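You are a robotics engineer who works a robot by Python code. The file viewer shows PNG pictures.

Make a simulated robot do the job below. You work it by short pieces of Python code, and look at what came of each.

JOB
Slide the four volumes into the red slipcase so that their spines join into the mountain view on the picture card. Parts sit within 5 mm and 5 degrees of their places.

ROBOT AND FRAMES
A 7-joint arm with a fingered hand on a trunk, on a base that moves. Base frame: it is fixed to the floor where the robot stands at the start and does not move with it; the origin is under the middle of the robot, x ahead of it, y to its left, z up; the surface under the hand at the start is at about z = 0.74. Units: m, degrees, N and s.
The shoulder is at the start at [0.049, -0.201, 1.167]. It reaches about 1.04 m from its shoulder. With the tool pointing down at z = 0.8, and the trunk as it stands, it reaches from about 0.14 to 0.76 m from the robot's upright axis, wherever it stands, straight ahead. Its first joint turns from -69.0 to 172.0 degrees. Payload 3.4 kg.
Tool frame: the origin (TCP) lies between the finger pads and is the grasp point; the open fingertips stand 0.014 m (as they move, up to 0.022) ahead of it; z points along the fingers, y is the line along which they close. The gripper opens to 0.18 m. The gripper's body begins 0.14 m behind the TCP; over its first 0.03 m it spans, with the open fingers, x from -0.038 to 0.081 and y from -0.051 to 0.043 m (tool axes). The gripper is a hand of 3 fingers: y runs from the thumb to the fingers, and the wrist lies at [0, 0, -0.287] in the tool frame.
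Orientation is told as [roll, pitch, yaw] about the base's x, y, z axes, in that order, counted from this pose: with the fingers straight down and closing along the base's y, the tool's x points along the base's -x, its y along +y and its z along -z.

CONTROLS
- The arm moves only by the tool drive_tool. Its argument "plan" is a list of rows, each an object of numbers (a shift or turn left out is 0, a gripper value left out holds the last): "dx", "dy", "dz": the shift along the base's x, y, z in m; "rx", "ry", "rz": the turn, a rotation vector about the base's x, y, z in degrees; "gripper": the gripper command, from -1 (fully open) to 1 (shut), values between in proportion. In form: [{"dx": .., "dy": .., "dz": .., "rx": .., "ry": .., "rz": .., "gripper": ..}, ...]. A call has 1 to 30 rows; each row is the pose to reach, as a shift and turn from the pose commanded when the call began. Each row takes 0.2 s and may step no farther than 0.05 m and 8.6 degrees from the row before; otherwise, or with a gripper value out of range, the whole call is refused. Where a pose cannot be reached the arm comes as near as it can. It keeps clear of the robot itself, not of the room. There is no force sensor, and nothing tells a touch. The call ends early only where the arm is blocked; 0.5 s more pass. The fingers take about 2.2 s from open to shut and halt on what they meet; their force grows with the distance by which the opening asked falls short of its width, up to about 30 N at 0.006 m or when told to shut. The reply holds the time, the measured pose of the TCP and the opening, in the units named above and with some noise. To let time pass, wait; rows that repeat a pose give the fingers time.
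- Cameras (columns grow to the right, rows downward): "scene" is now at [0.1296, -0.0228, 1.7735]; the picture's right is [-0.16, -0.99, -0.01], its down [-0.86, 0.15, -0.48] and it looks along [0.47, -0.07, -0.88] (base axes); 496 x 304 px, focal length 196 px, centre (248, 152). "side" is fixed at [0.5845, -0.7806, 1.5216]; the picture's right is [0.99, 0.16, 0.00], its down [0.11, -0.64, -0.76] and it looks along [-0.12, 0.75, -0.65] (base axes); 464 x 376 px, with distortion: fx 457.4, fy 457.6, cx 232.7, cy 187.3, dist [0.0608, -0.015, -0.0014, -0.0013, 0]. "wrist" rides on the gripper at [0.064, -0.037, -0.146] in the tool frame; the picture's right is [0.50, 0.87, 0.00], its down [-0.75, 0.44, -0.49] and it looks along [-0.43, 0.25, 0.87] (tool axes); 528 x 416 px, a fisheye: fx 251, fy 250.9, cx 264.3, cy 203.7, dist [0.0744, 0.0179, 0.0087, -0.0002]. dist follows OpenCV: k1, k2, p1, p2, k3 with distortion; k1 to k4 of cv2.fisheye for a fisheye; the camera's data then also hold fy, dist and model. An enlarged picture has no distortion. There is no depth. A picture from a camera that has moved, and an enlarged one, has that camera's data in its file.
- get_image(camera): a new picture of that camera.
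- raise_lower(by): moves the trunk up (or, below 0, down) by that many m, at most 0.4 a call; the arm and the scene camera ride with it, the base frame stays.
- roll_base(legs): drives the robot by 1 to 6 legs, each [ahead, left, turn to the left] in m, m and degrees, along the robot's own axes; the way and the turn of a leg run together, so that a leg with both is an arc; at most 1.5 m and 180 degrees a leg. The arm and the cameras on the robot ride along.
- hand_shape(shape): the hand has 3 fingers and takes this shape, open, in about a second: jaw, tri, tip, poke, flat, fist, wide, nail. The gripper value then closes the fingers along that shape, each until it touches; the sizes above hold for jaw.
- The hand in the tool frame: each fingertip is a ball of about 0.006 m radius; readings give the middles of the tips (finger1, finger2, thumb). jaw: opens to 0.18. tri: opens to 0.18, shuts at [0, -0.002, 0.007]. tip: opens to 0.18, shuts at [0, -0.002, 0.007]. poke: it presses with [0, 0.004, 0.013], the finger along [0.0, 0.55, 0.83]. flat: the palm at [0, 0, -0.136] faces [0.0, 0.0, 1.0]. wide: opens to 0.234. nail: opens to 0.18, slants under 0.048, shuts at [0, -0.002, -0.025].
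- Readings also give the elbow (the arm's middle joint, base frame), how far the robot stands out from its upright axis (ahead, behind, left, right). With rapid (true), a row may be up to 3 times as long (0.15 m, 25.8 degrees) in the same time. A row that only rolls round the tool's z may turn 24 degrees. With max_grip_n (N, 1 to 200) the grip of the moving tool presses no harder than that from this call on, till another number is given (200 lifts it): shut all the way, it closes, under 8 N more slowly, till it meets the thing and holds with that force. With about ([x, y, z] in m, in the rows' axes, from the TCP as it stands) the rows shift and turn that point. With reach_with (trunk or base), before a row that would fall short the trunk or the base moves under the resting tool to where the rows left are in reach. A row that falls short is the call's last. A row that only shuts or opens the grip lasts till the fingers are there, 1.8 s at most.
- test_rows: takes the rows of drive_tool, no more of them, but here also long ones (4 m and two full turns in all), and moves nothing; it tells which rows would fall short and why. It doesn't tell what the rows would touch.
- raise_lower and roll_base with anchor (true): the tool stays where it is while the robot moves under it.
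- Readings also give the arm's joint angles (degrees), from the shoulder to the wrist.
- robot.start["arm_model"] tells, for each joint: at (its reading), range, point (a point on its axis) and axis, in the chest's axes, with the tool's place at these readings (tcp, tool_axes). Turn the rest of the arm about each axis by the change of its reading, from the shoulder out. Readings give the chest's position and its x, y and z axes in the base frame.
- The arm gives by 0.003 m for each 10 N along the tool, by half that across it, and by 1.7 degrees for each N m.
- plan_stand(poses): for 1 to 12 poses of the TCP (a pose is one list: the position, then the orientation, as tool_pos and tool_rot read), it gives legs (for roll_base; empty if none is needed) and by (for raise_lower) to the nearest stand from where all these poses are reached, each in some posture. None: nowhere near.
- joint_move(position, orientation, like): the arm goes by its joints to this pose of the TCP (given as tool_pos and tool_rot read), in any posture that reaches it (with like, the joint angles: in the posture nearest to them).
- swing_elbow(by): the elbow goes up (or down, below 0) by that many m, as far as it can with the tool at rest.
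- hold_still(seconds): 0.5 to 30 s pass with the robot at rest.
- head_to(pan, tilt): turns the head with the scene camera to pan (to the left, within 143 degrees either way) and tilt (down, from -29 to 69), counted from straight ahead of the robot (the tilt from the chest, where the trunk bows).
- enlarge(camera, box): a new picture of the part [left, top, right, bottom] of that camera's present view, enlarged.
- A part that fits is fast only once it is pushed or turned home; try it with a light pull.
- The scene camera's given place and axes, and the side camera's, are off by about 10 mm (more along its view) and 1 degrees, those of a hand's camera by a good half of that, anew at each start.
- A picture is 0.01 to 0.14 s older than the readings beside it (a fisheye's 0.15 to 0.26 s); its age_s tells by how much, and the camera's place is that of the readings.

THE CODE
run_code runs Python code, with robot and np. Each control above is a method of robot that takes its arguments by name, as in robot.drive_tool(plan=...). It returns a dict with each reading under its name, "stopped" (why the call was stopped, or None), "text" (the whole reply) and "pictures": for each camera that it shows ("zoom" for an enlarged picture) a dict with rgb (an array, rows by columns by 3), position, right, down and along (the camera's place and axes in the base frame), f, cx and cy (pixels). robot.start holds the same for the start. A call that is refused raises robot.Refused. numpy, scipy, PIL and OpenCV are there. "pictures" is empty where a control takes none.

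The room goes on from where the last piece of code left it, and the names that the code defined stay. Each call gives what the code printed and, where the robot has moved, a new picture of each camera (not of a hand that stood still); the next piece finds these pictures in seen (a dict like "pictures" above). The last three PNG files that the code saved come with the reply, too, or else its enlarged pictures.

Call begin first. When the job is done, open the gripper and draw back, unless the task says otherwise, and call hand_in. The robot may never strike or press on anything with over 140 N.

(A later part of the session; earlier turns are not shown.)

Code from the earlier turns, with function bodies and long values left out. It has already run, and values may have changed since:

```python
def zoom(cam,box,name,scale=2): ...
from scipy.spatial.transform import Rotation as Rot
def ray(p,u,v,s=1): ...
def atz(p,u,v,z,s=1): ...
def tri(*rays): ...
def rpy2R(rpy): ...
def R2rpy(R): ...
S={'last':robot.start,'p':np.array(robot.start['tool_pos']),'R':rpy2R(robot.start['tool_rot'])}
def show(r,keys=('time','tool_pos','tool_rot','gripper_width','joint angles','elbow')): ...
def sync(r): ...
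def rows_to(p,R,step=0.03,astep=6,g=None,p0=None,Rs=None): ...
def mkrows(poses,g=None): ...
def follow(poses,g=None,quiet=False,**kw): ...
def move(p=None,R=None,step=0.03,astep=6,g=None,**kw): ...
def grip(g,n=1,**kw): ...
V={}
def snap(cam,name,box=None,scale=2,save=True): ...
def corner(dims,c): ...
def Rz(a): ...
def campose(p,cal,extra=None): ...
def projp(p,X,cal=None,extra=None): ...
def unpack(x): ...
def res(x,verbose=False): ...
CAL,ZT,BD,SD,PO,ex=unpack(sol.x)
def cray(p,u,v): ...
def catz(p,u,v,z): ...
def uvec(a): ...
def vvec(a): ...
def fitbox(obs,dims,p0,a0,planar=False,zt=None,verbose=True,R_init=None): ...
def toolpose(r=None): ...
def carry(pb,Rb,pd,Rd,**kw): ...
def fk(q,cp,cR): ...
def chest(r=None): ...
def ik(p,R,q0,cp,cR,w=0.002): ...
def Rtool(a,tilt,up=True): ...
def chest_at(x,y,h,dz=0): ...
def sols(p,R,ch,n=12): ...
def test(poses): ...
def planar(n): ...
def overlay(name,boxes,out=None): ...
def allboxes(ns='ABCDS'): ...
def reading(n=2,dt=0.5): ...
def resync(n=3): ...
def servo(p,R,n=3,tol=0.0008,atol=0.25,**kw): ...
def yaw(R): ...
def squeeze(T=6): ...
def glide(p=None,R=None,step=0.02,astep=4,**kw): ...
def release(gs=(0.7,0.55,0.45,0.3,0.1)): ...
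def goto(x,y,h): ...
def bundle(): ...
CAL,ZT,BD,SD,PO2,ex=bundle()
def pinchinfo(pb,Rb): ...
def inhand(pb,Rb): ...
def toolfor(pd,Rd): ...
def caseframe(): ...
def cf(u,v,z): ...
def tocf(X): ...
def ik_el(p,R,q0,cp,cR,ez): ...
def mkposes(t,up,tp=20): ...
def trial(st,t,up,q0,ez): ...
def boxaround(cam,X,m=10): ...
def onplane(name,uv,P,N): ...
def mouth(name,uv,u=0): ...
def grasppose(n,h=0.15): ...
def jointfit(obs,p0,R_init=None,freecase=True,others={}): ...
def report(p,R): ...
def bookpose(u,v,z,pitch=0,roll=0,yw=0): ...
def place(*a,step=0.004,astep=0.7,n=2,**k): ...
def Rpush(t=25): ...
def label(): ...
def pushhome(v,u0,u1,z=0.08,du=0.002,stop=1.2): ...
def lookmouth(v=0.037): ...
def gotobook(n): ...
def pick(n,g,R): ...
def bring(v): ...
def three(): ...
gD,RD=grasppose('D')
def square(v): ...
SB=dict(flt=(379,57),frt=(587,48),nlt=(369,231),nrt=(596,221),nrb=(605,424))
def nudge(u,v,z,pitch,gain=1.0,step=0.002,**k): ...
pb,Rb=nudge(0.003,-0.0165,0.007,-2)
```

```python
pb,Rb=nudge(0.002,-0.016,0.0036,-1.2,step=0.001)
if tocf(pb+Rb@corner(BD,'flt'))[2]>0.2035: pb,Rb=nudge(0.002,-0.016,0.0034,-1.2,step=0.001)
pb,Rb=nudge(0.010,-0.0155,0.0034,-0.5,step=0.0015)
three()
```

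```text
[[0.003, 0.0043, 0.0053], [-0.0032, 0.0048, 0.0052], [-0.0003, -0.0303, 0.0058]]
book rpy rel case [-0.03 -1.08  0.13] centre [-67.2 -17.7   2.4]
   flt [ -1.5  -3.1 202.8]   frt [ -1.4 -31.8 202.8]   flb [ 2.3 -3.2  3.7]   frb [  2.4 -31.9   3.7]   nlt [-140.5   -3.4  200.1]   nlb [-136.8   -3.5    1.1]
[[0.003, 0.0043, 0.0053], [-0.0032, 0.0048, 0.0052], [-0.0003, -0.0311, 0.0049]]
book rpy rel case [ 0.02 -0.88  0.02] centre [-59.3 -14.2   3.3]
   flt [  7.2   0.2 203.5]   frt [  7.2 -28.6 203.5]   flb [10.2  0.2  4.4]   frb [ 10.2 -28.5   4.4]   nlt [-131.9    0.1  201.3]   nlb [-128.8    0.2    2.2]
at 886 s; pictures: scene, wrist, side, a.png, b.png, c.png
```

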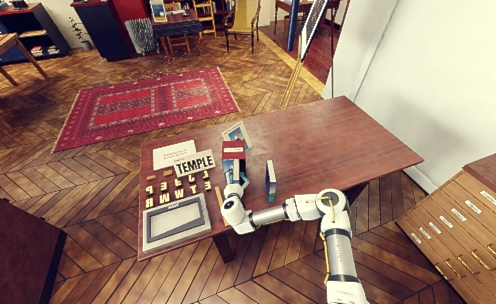

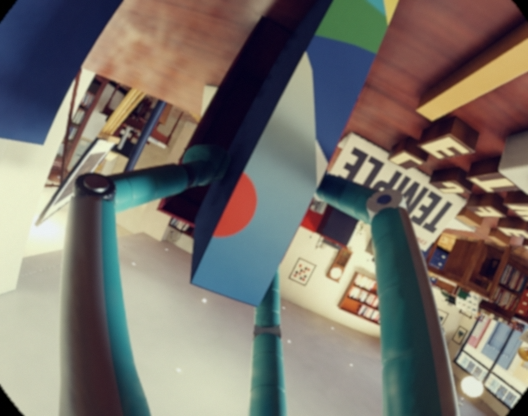

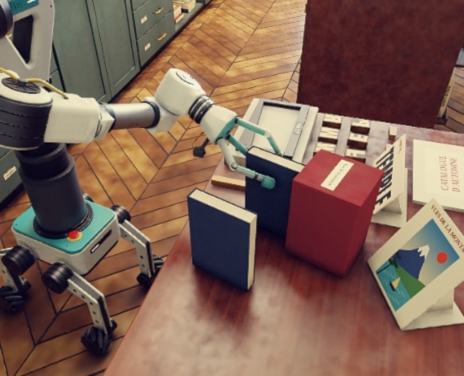

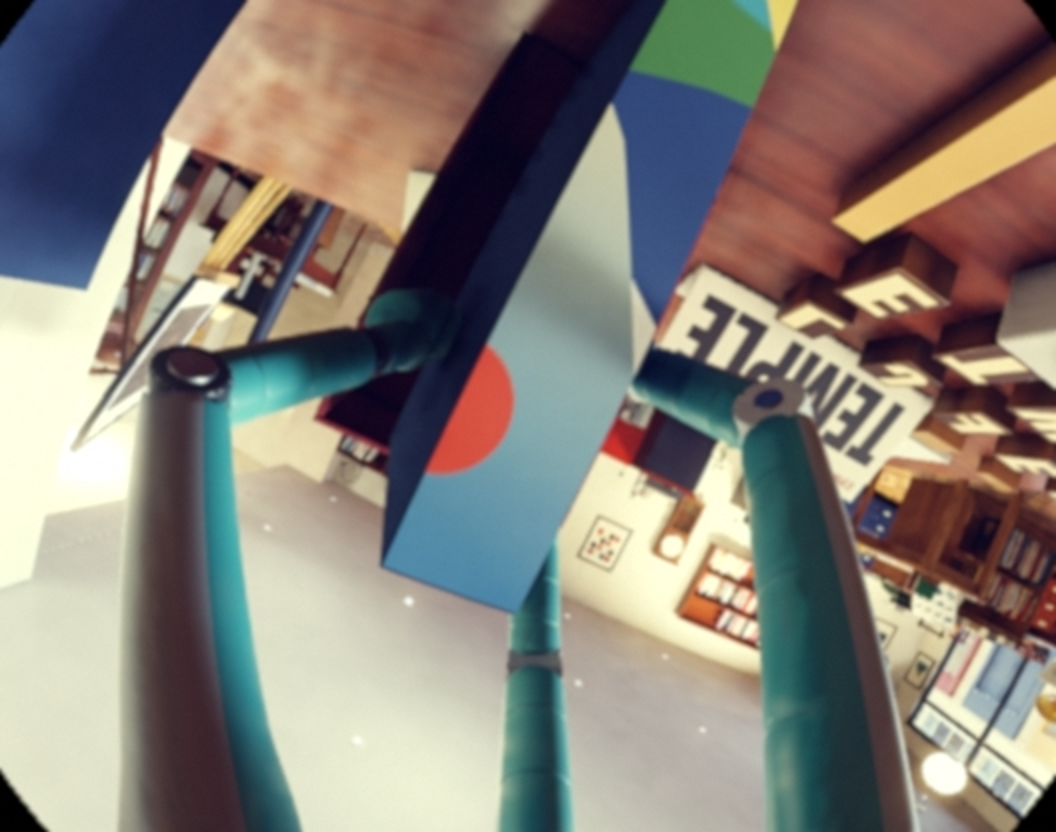

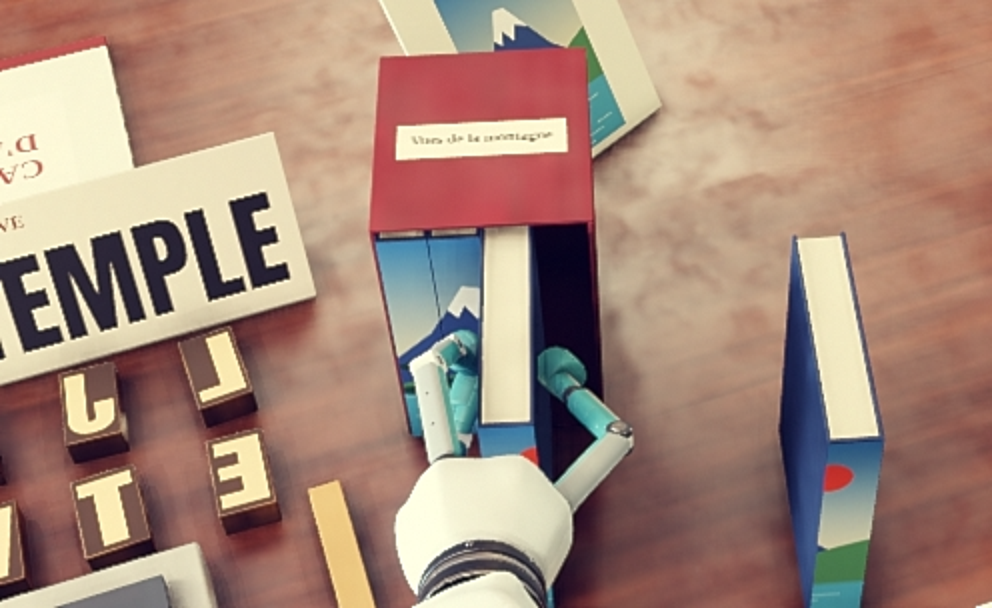

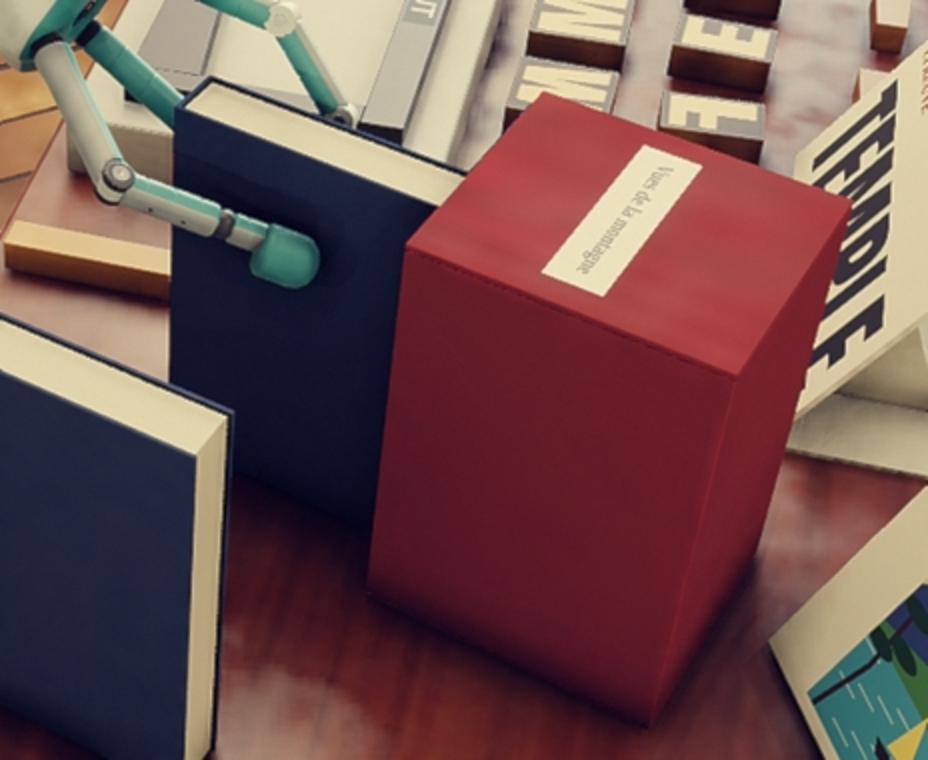

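```python
pb,Rb=nudge(0.030,-0.0155,0.0037,-0.7,step=0.003)
release((0.7,0.55,0.45,0.35))
r=grip(0.25)
snap('scene','d',[205,135,265,200])
F,U,W,aS=caseframe()
r=glide(S['p']-0.125*U,step=0.012)
r=grip(0.9)
r=glide(cf(-0.155,-0.013,0.13),Rpush(),astep=7)
r=servo(cf(-0.135,-0.013,0.08),Rpush(),step=0.012,n=2)
snap('wrist','a');snap('scene','b',[205,135,265,200]);snap('side','c',[225,130,385,285])
```

```text
[[0.003, 0.0043, 0.0053], [-0.0035, 0.0062, 0.0055], [-0.0003, -0.0311, 0.0049]]
book rpy rel case [ 0.   -0.48 -0.15] centre [-41.6 -15.5   2.4]
   flt [ 26.3  -1.3 202.1]   frt [ 26.2 -30.1 202.1]   flb [28.  -1.3  3. ]   frb [ 27.9 -30.1   3. ]   nlt [-112.8   -1.   200.9]   nlb [-111.1   -1.     1.8]
grip 0.0318 [[0.0032, 0.006, 0.0051], [-0.0035, 0.0062, 0.0055], [-0.0006, -0.0316, 0.0065]] None
grip 0.0398 [[0.007, 0.0083, 0.0047], [-0.0074, 0.0086, 0.0046], [-0.0005, -0.0338, 0.005]] None
grip 0.0522 [[0.0268, 0.0151, 0.0066], [-0.0258, 0.0158, 0.0073], [-0.0002, -0.0337, 0.0077]] None
grip 0.0588 [[0.0297, 0.0174, 0.0064], [-0.0297, 0.0183, 0.0072], [0.0002, -0.0357, 0.0064]] None
grip 0.0667 [[0.0336, 0.0202, 0.0067], [-0.0345, 0.0203, 0.0077], [0.0001, -0.0404, 0.0065]] None
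time: 900.9 | tool_pos: [0.465, 0.0586, 0.8944] | tool_rot: [2.4, -64.2, -25.9] | gripper_width: 0.0672 | joint angles: [94.9, 26.0, -116.8, 123.3, 12.1, -95.3, 28.1] | elbow: [0.1281, -0.1752, 1.1058] | stopped: None
grip 0.0083 [[0.0084, 0.0042, 0.007], [-0.0066, 0.0033, 0.0059], [0.0004, -0.01, 0.0071]] None
time: 907.0 | tool_pos: [0.4729, 0.043, 0.8685] | tool_rot: [64.7, -0.1, -113.9] | gripper_width: 0.009 | joint angles: [68.1, 28.6, -92.4, 117.3, -4.9, -95.3, 94.9] | elbow: [0.077, -0.1677, 0.963] | stopped: None
time: 912.6 | tool_pos: [0.4904, 0.0364, 0.8198] | tool_rot: [65.0, 0.0, -114.8] | gripper_width: 0.009 | joint angles: [65.8, 27.7, -94.7, 110.0, -8.2, -89.9, 98.4] | elbow: [0.0726, -0.1631, 0.951] | stopped: None
at 913 s; pictures: scene, wrist, side, a.png, b.png, c.png
```

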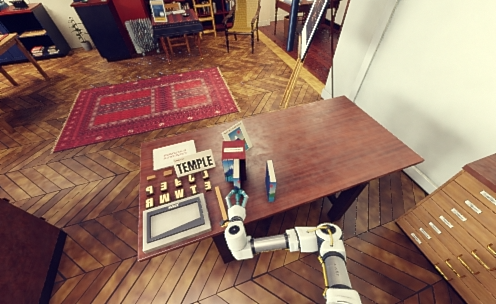

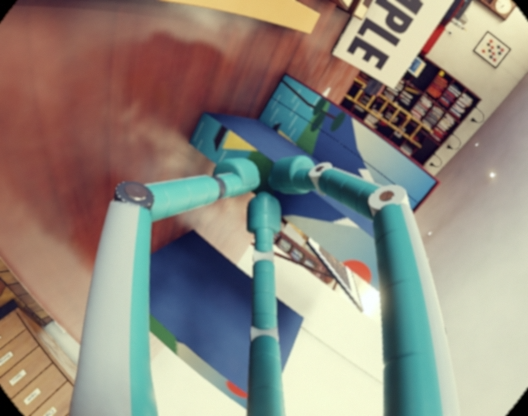

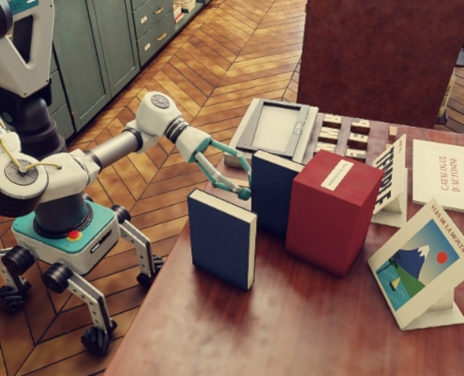

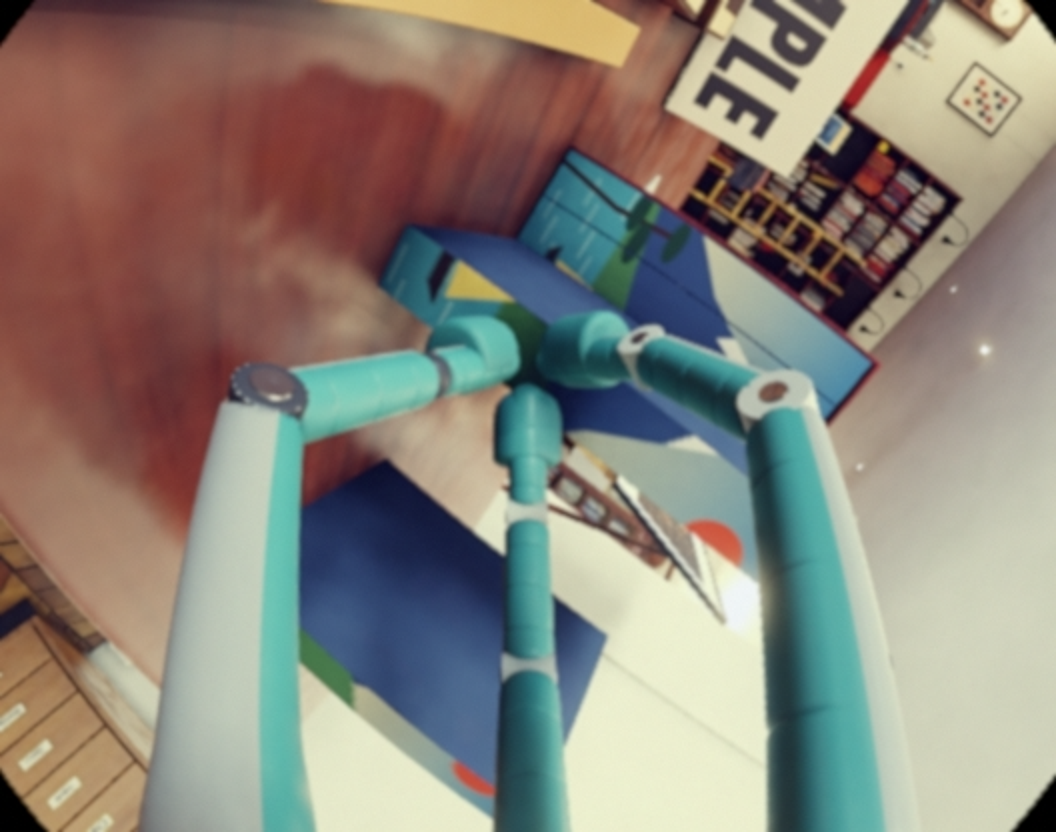

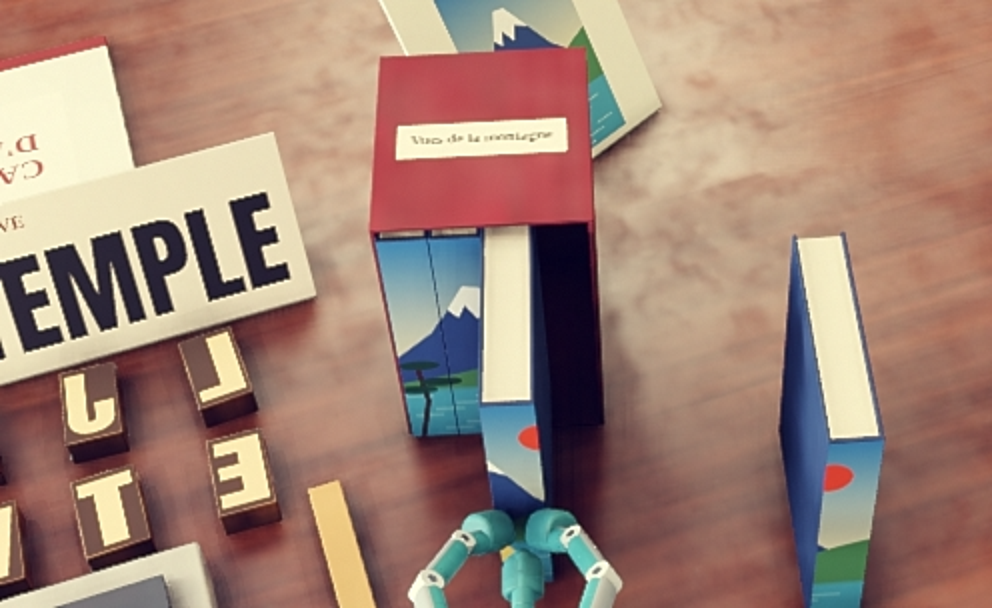

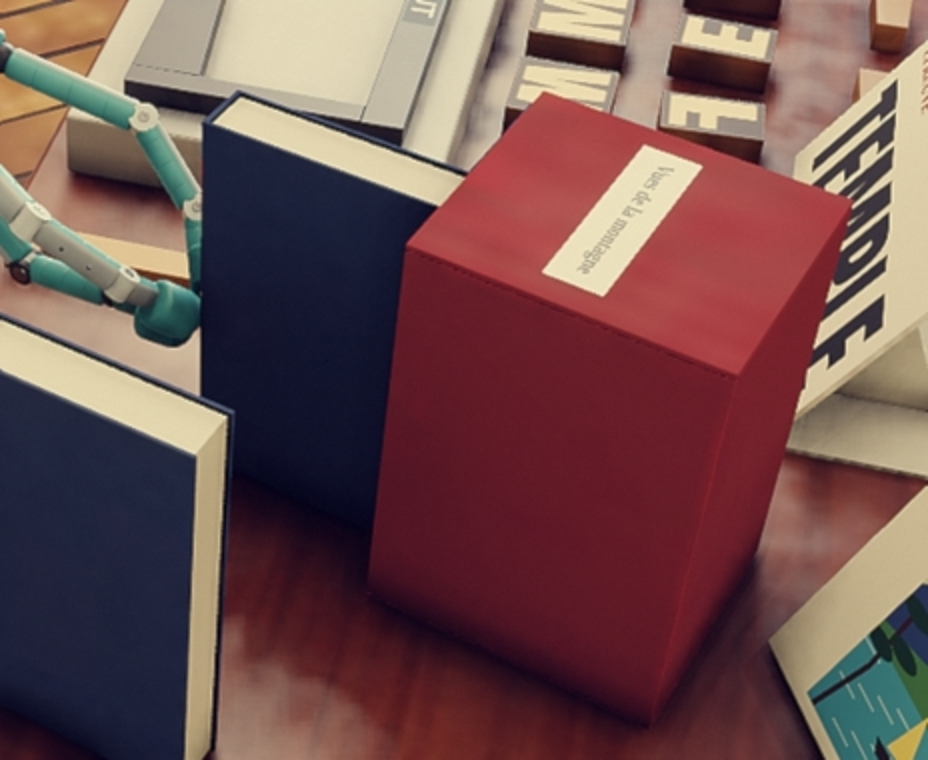

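```python
print(label())
r=glide(cf(-0.08,-0.0138,0.08),step=0.003);print(r['fingertips'],tocf(r['tool_pos']),label())
r=glide(cf(-0.027,-0.0122,0.08),step=0.003);print(r['fingertips'],tocf(r['tool_pos']),label())
snap('scene','d',[205,135,265,200])
pushhome(-0.012,-0.027,-0.009,du=0.0015,stop=0.45)
lookmouth(0.0)
```

```text
[66.0297 -1.1201]
time: 918.6 | tool_pos: [0.5392, 0.014, 0.8219] | tool_rot: [65.0, 0.0, -114.8] | gripper_width: 0.0091 | joint angles: [67.7, 26.8, -92.9, 101.9, -5.6, -82.4, 97.2] | elbow: [0.081, -0.1624, 0.9603] | stopped: None
[[0.0104, 0.0047, 0.0075], [-0.0088, 0.0047, 0.0061], [0.0002, -0.0105, 0.0068]] [-0.0828 -0.0125  0.081 ] [66.2569 -1.2046]
time: 924.7 | tool_pos: [0.5899, -0.0072, 0.8206] | tool_rot: [64.9, 0.0, -114.8] | gripper_width: 0.0099 | joint angles: [70.4, 24.5, -92.5, 92.5, -2.8, -75.2, 96.5] | elbow: [0.0996, -0.1525, 0.9742] | stopped: None
[[0.0104, 0.0047, 0.0075], [-0.0088, 0.0059, 0.0075], [0.0002, -0.0105, 0.0068]] [-0.0278 -0.0107  0.0797] [66.4972 -1.1474]
label [66.499 -1.146]
-25.5 [-27.4 -10.4  79.8] [0.02 0.  ]
-24.0 [-26.1 -11.   80. ] [ 0.04 -0.02]
-22.5 [-24.6 -10.9  79.1] [ 0.05 -0.  ]
-21.0 [-21.9 -10.3  80. ] [ 0.05 -0.03]
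-19.5 [-21.7 -10.5  80.3] [ 0.07 -0.01]
-18.0 [-20.4  -9.9  79.9] [ 0.1  -0.02]
-16.5 [-19.7 -10.3  79.8] [ 0.16 -0.03]
-15.0 [-19.1 -10.3  80.1] [0.27 0.02]
-13.5 [-17.1  -9.7  80.2] [2.03 0.01]
time: 935.4 | tool_pos: [0.5278, 0.0331, 0.8598] | tool_rot: [65.0, 0.0, -114.8] | gripper_width: 0.0091 | joint angles: [70.0, 25.6, -91.6, 107.0, -2.9, -88.5, 95.1] | elbow: [0.0946, -0.1554, 0.9711] | stopped: None
time: 939.8 | tool_pos: [0.529, 0.0334, 0.8615] | tool_rot: [1.0, -64.9, -25.3] | gripper_width: 0.0091 | joint angles: [93.5, 24.0, -118.7, 109.8, 10.8, -85.1, 27.8] | elbow: [0.1332, -0.164, 1.101] | stopped: None
grip 0.1638 [[0.0756, 0.0435, 0.0081], [-0.076, 0.0438, 0.0078], [0.0003, -0.0873, 0.0069]] None
at 944 s; pictures: scene, wrist, side, a.png, b.png, c.png
```

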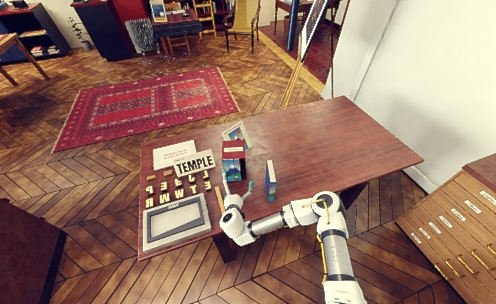

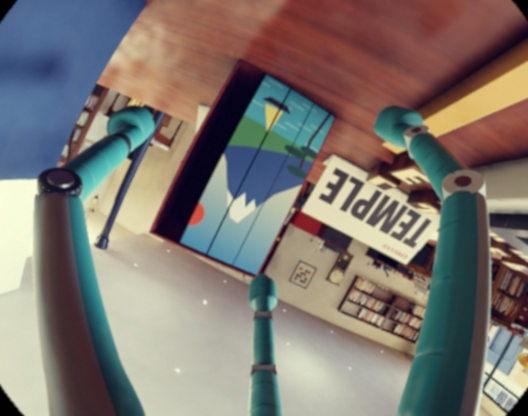

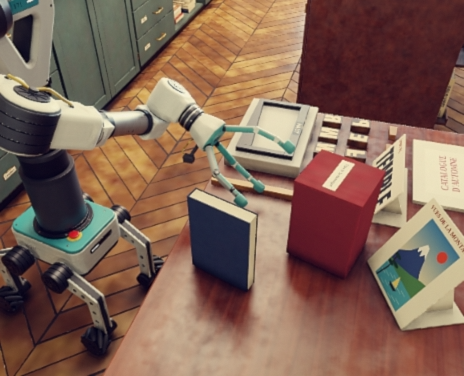

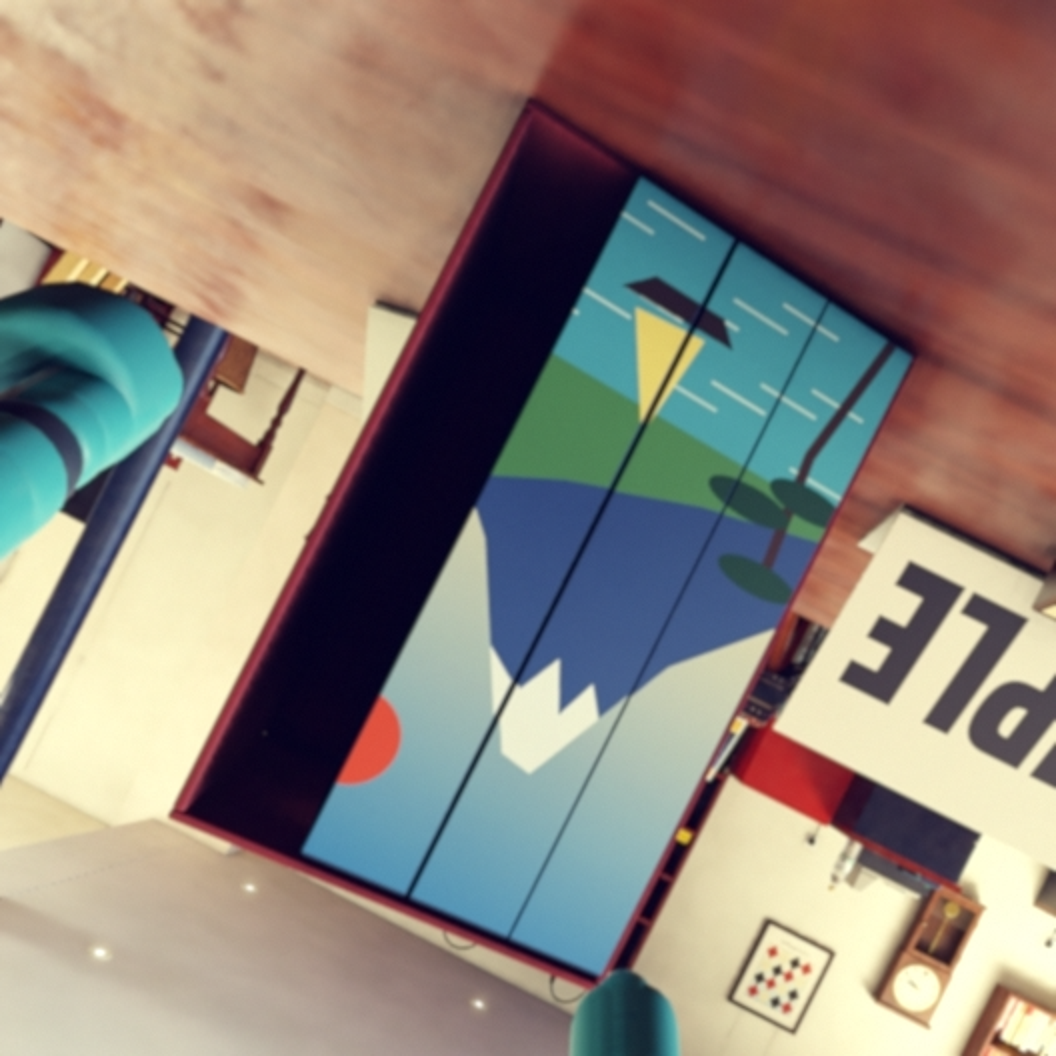

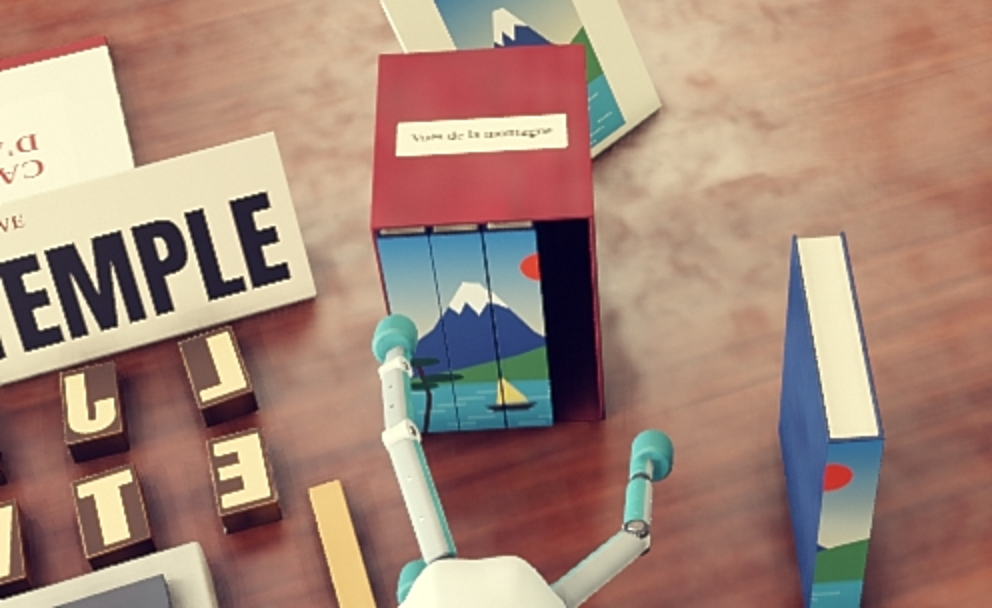

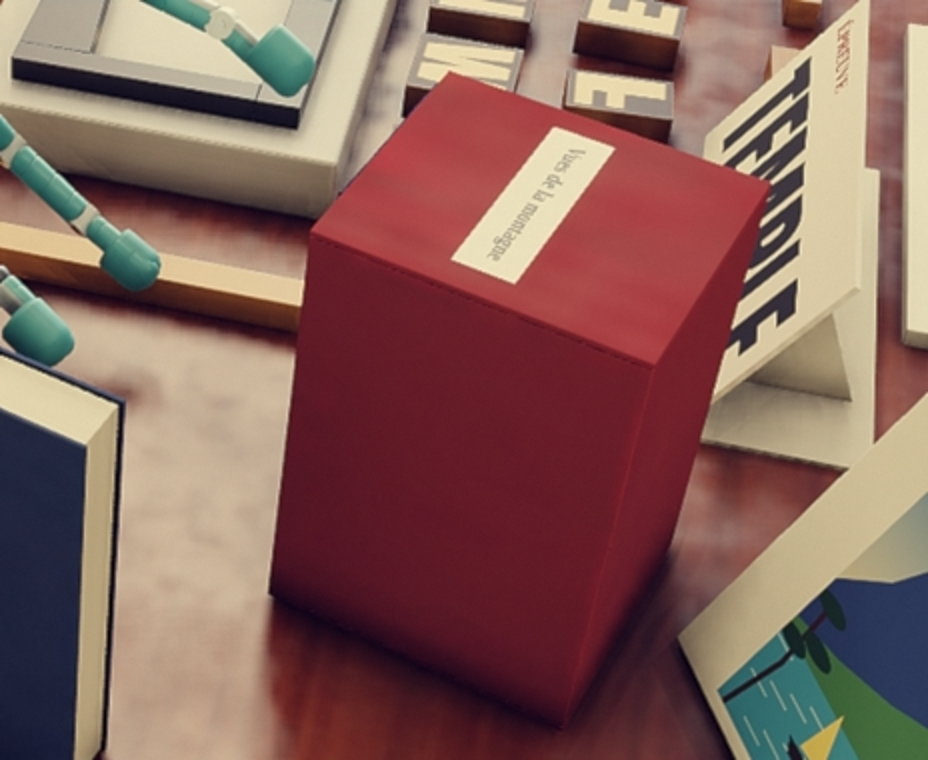

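```python
SB=dict(flt=(378,55),frt=(584,44),nlt=(370,229),nrt=(595,216),nrb=(607,418))
p3,R3=jointfit({'a':{'X':dict(nrb=(638,176),nlb=(734,240),nrt=(301,852),nlt=(405,895)),'S':dict(nrb=(530,98),nrt=(168,815),nlb=(918,354))},
'b':{'X':dict(nlt=(485,231),nrt=(537,228),nlb=(508,428),nrb=(554,425)),'S':SB},
'c':{'S':dict(nlt=(450,71),nrt=(310,231),frt=(654,367),flt=(770,184),nrb=(269,592),frb=(565,729))}},cf(0.068,-0.013,0.003))
for uv in ((638,176),(301,852),(734,240),(405,895),(739,243),(411,897),(829,301),(509,938),(912,356),(598,976)): print(uv,(mouth('a',uv,-0.0045)*1000).round(1))
for uv in ((533,113),(186,811),(530,98),(168,815)): print(uv,(mouth('a',uv,0)*1000).round(1))
snap('wrist','d',boxaround('wrist',[cf(0,v_,z) for v_ in(-.066,0.005) for z in (0,.05)],5))
snap('wrist','e',boxaround('wrist',[cf(0,v_,z) for v_ in(-.066,0.005) for z in (0.16,.21)],5))
```

```text
a rms 1.36 [('Xnrb', array([2.6, 1.2]))]
  b rms 1.0 []
  c rms 1.33 [('Sfrb', array([-2.6, -0.4]))]
case [  0.683   -0.0394 -24.0859]
book rpy rel case [-0.01  0.26  0.11] centre [ 65.7 -14.8   2.8]
   flt [136.1  -0.3 201.6]   frt [136.2 -29.1 201.6]   flb [135.2  -0.3   2.5]   frb [135.3 -29.1   2.5]   nlt [ -2.9  -0.6 202.2]   nlb [-3.8 -0.6  3.1]
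(638, 176) [ -4.5 -29.8   3. ]
(301, 852) [ -4.5 -29.4 201.2]
(734, 240) [-4.5  0.2  3.1]
(405, 895) [ -4.5   0.1 201.2]
(739, 243) [-4.5  1.8  3.1]
(411, 897) [ -4.5   1.8 201. ]
(829, 301) [-4.5 31.5  2.8]
(509, 938) [ -4.5  31.4 201.1]
(912, 356) [-4.5 60.6  2.8]
(598, 976) [ -4.5  59.9 201.4]
(533, 113) [ -0.  -60.5   2.2]
(186, 811) [  0.  -60.  204.1]
(530, 98) [ -0.  -62.8  -0.7]
(168, 815) [ -0.  -63.4 206.9]
at 944 s; pictures: d.png, e.png
```

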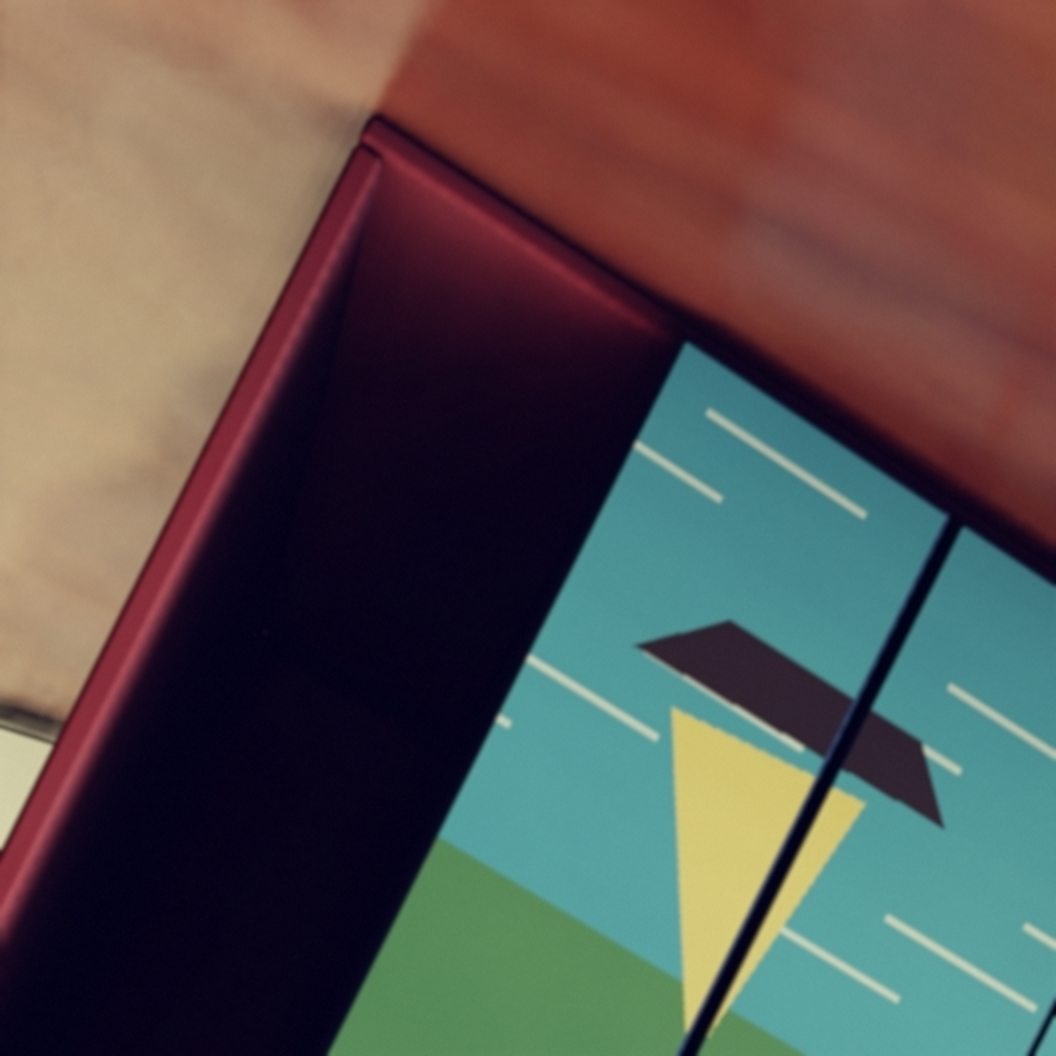

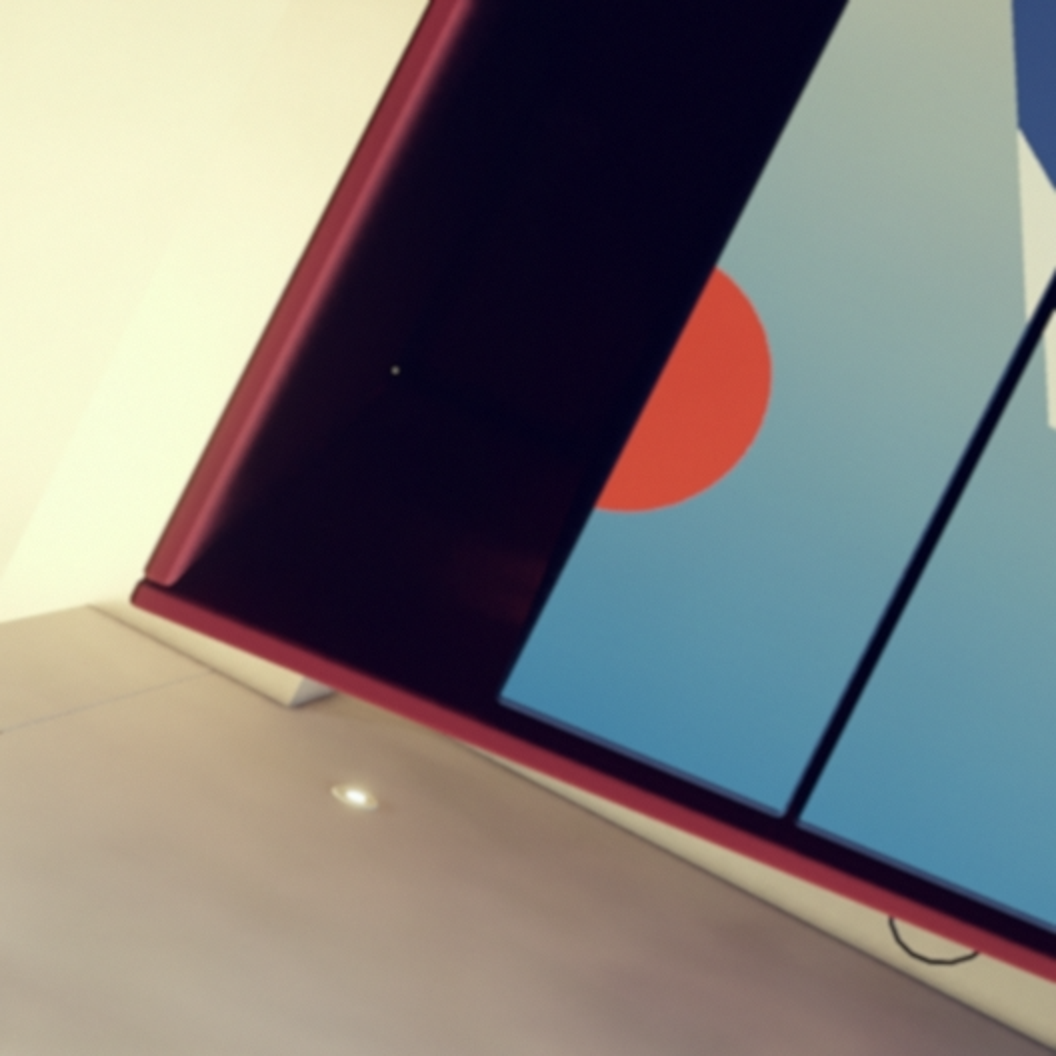

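```python
import inspect
print(S['last']['fingertips'],tocf(S['p']))
snap('wrist','a',boxaround('wrist',[cf(0,v_,z) for v_ in(-.064,.064) for z in (0,.207)]))
snap('side','b',[255,135,395,285]);snap('scene','c',[205,135,265,200])
```

```text
[[0.0756, 0.0435, 0.0081], [-0.076, 0.0438, 0.0078], [0.0003, -0.0873, 0.0069]] [-0.1014  0.0037  0.1204]
at 944 s; pictures: a.png, b.png, c.png
```

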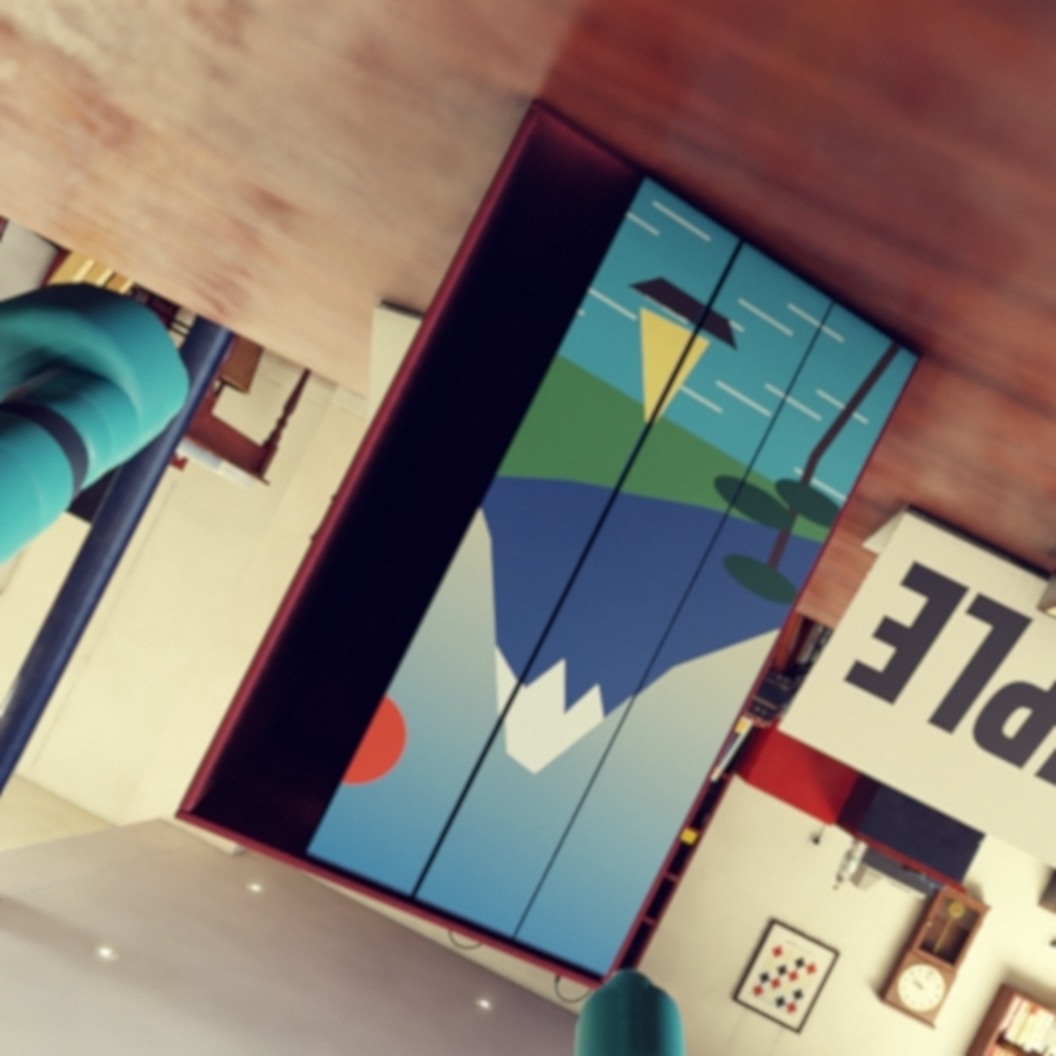

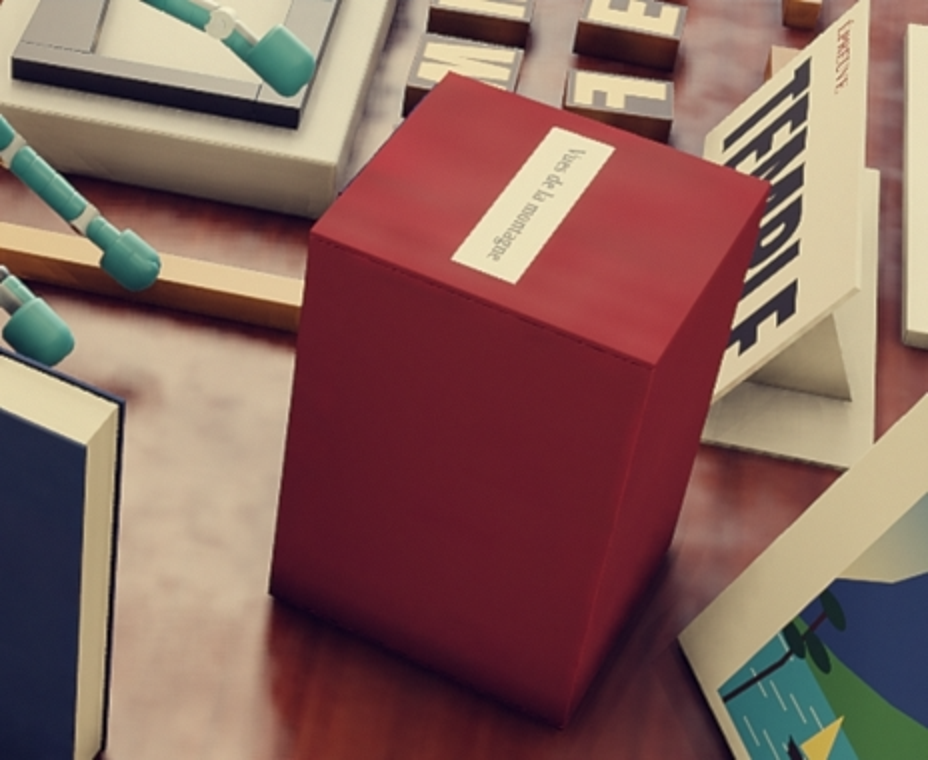

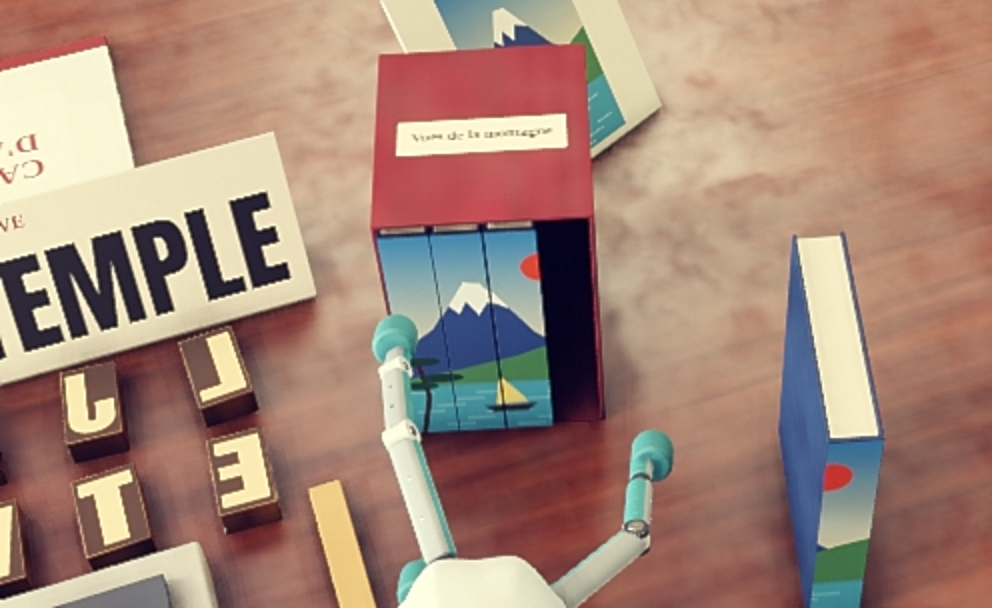

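```python
Rc=Rtool(PO['S'][2],25,False)
th=np.array([0.0003,-0.0873,0.0069])
def thumbto(u,v,z): return cf(u,v,z)-Rc@th
for f in S['last']['fingertips']: print(tocf(thumbto(0.015,-0.045,0.10)+Rc@np.array(f)))
test([(thumbto(-0.06,-0.045,0.10),Rc),(thumbto(0.015,-0.045,0.10),Rc)])
r=glide(thumbto(-0.06,-0.045,0.10),Rc,step=0.01)
r=glide(thumbto(-0.02,-0.045,0.10),Rc,step=0.008)
r=servo(thumbto(-0.02,-0.045,0.10),Rc)
snap('wrist','a');snap('scene','b',[205,135,265,200]);snap('side','c',[225,130,385,285])
print(label())
```

```text
[-0.0157  0.0858  0.0312]
[0.0481 0.0861 0.1688]
[ 0.015 -0.045  0.1  ]
every row is in reach
fingertips at the last pose, as now bent (base frame): [[0.64, 0.074, 0.771], [0.699, 0.049, 0.909], [0.615, -0.058, 0.841]]
time: 946.5 | tool_pos: [0.5766, 0.0561, 0.8434] | tool_rot: [-0.3, -65.2, -23.6] | gripper_width: 0.1638 | joint angles: [92.2, 17.7, -118.6, 98.9, 12.1, -80.3, 27.0] | elbow: [0.1555, -0.1283, 1.0894] | stopped: None
time: 948.5 | tool_pos: [0.6123, 0.0381, 0.8431] | tool_rot: [-0.4, -65.2, -23.7] | gripper_width: 0.1638 | joint angles: [92.3, 16.5, -118.5, 91.6, 13.2, -74.1, 25.5] | elbow: [0.1563, -0.1208, 1.0915] | stopped: None
time: 953.9 | tool_pos: [0.6135, 0.0382, 0.8443] | tool_rot: [0.0, -65.1, -24.1] | gripper_width: 0.1638 | joint angles: [92.2, 16.5, -118.3, 91.5, 13.2, -74.0, 25.4] | elbow: [0.1605, -0.1209, 1.0924] | stopped: None
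[67.5648  0.295 ]
at 954 s; pictures: scene, wrist, side, a.png, b.png, c.png
```

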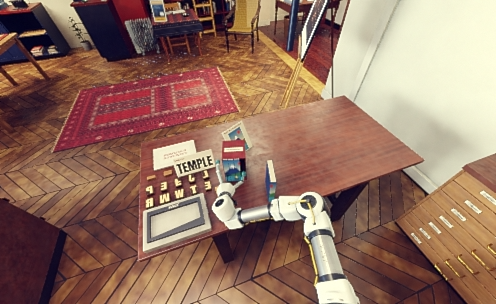

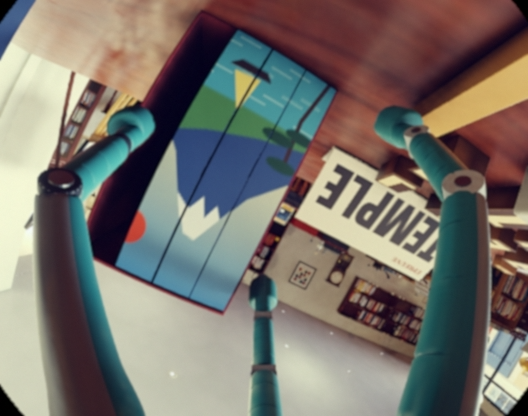

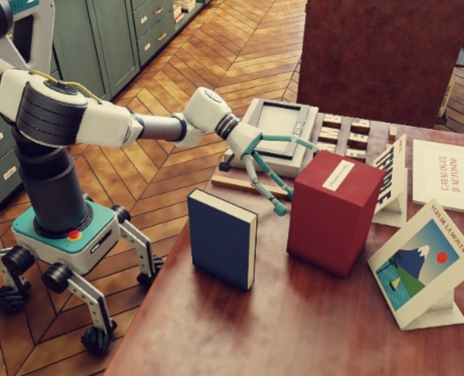

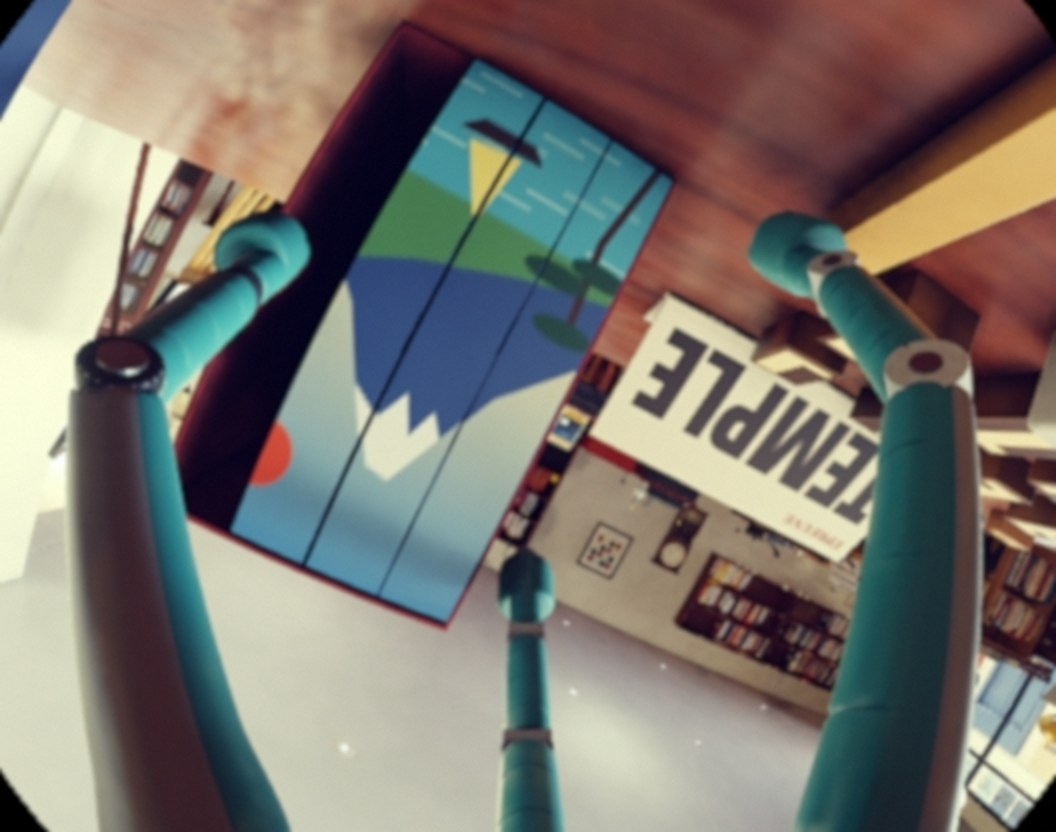

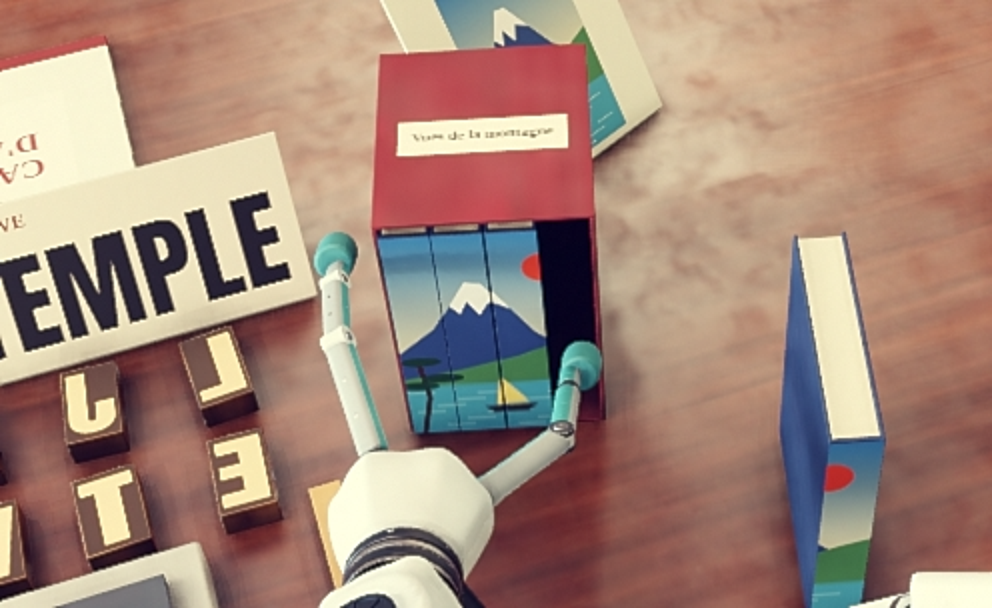

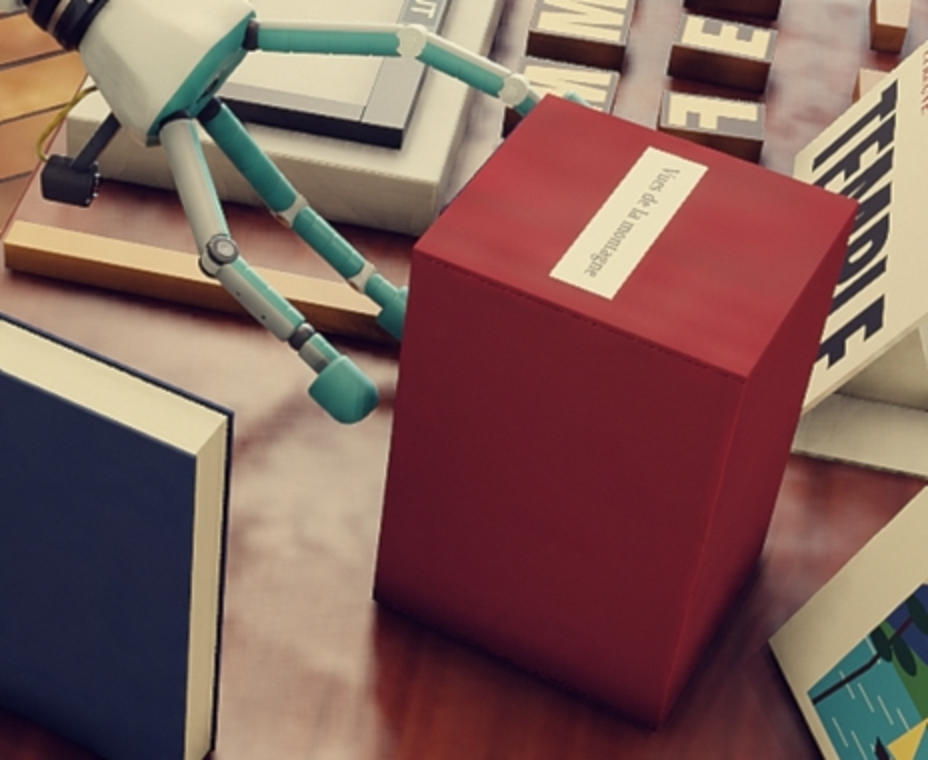

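```python
print('scene thumb',projp(V['b'],np.array([cf(-0.023,-0.045,0.101),cf(0,-0.0603,0.1),cf(-0.0045,-0.0296,0.1),cf(0,-0.0633,0.2073),cf(0,-0.0633,0)])))
print('side thumb',projp(V['c'],np.array([cf(-0.023,-0.045,0.101),cf(0,-0.0633,0.2073),cf(0,-0.0633,0)])))
print('wrist',projp(V['a'],np.array([cf(-0.023,-0.045,0.101),cf(0,-0.0633,0.2073),cf(0,-0.0633,0),cf(-0.0045,-0.0296,0.003),cf(-0.0045,-0.0296,0.202)])))
```

```text
scene thumb [[576.0074 362.5325]
 [599.7019 331.3554]
 [549.7396 340.1553]
 [598.8134 218.0843]
 [609.3003 422.815 ]]
side thumb [[358.665  395.8536]
 [407.9865 249.0382]
 [367.8673 598.3386]]
wrist [[287.3756 253.9907]
 [149.4766 501.4913]
 [397.4931  20.6263]
 [470.8748  59.6649]
 [226.7789 532.4709]]
at 954 s; pictures: none, as the robot has not moved
```

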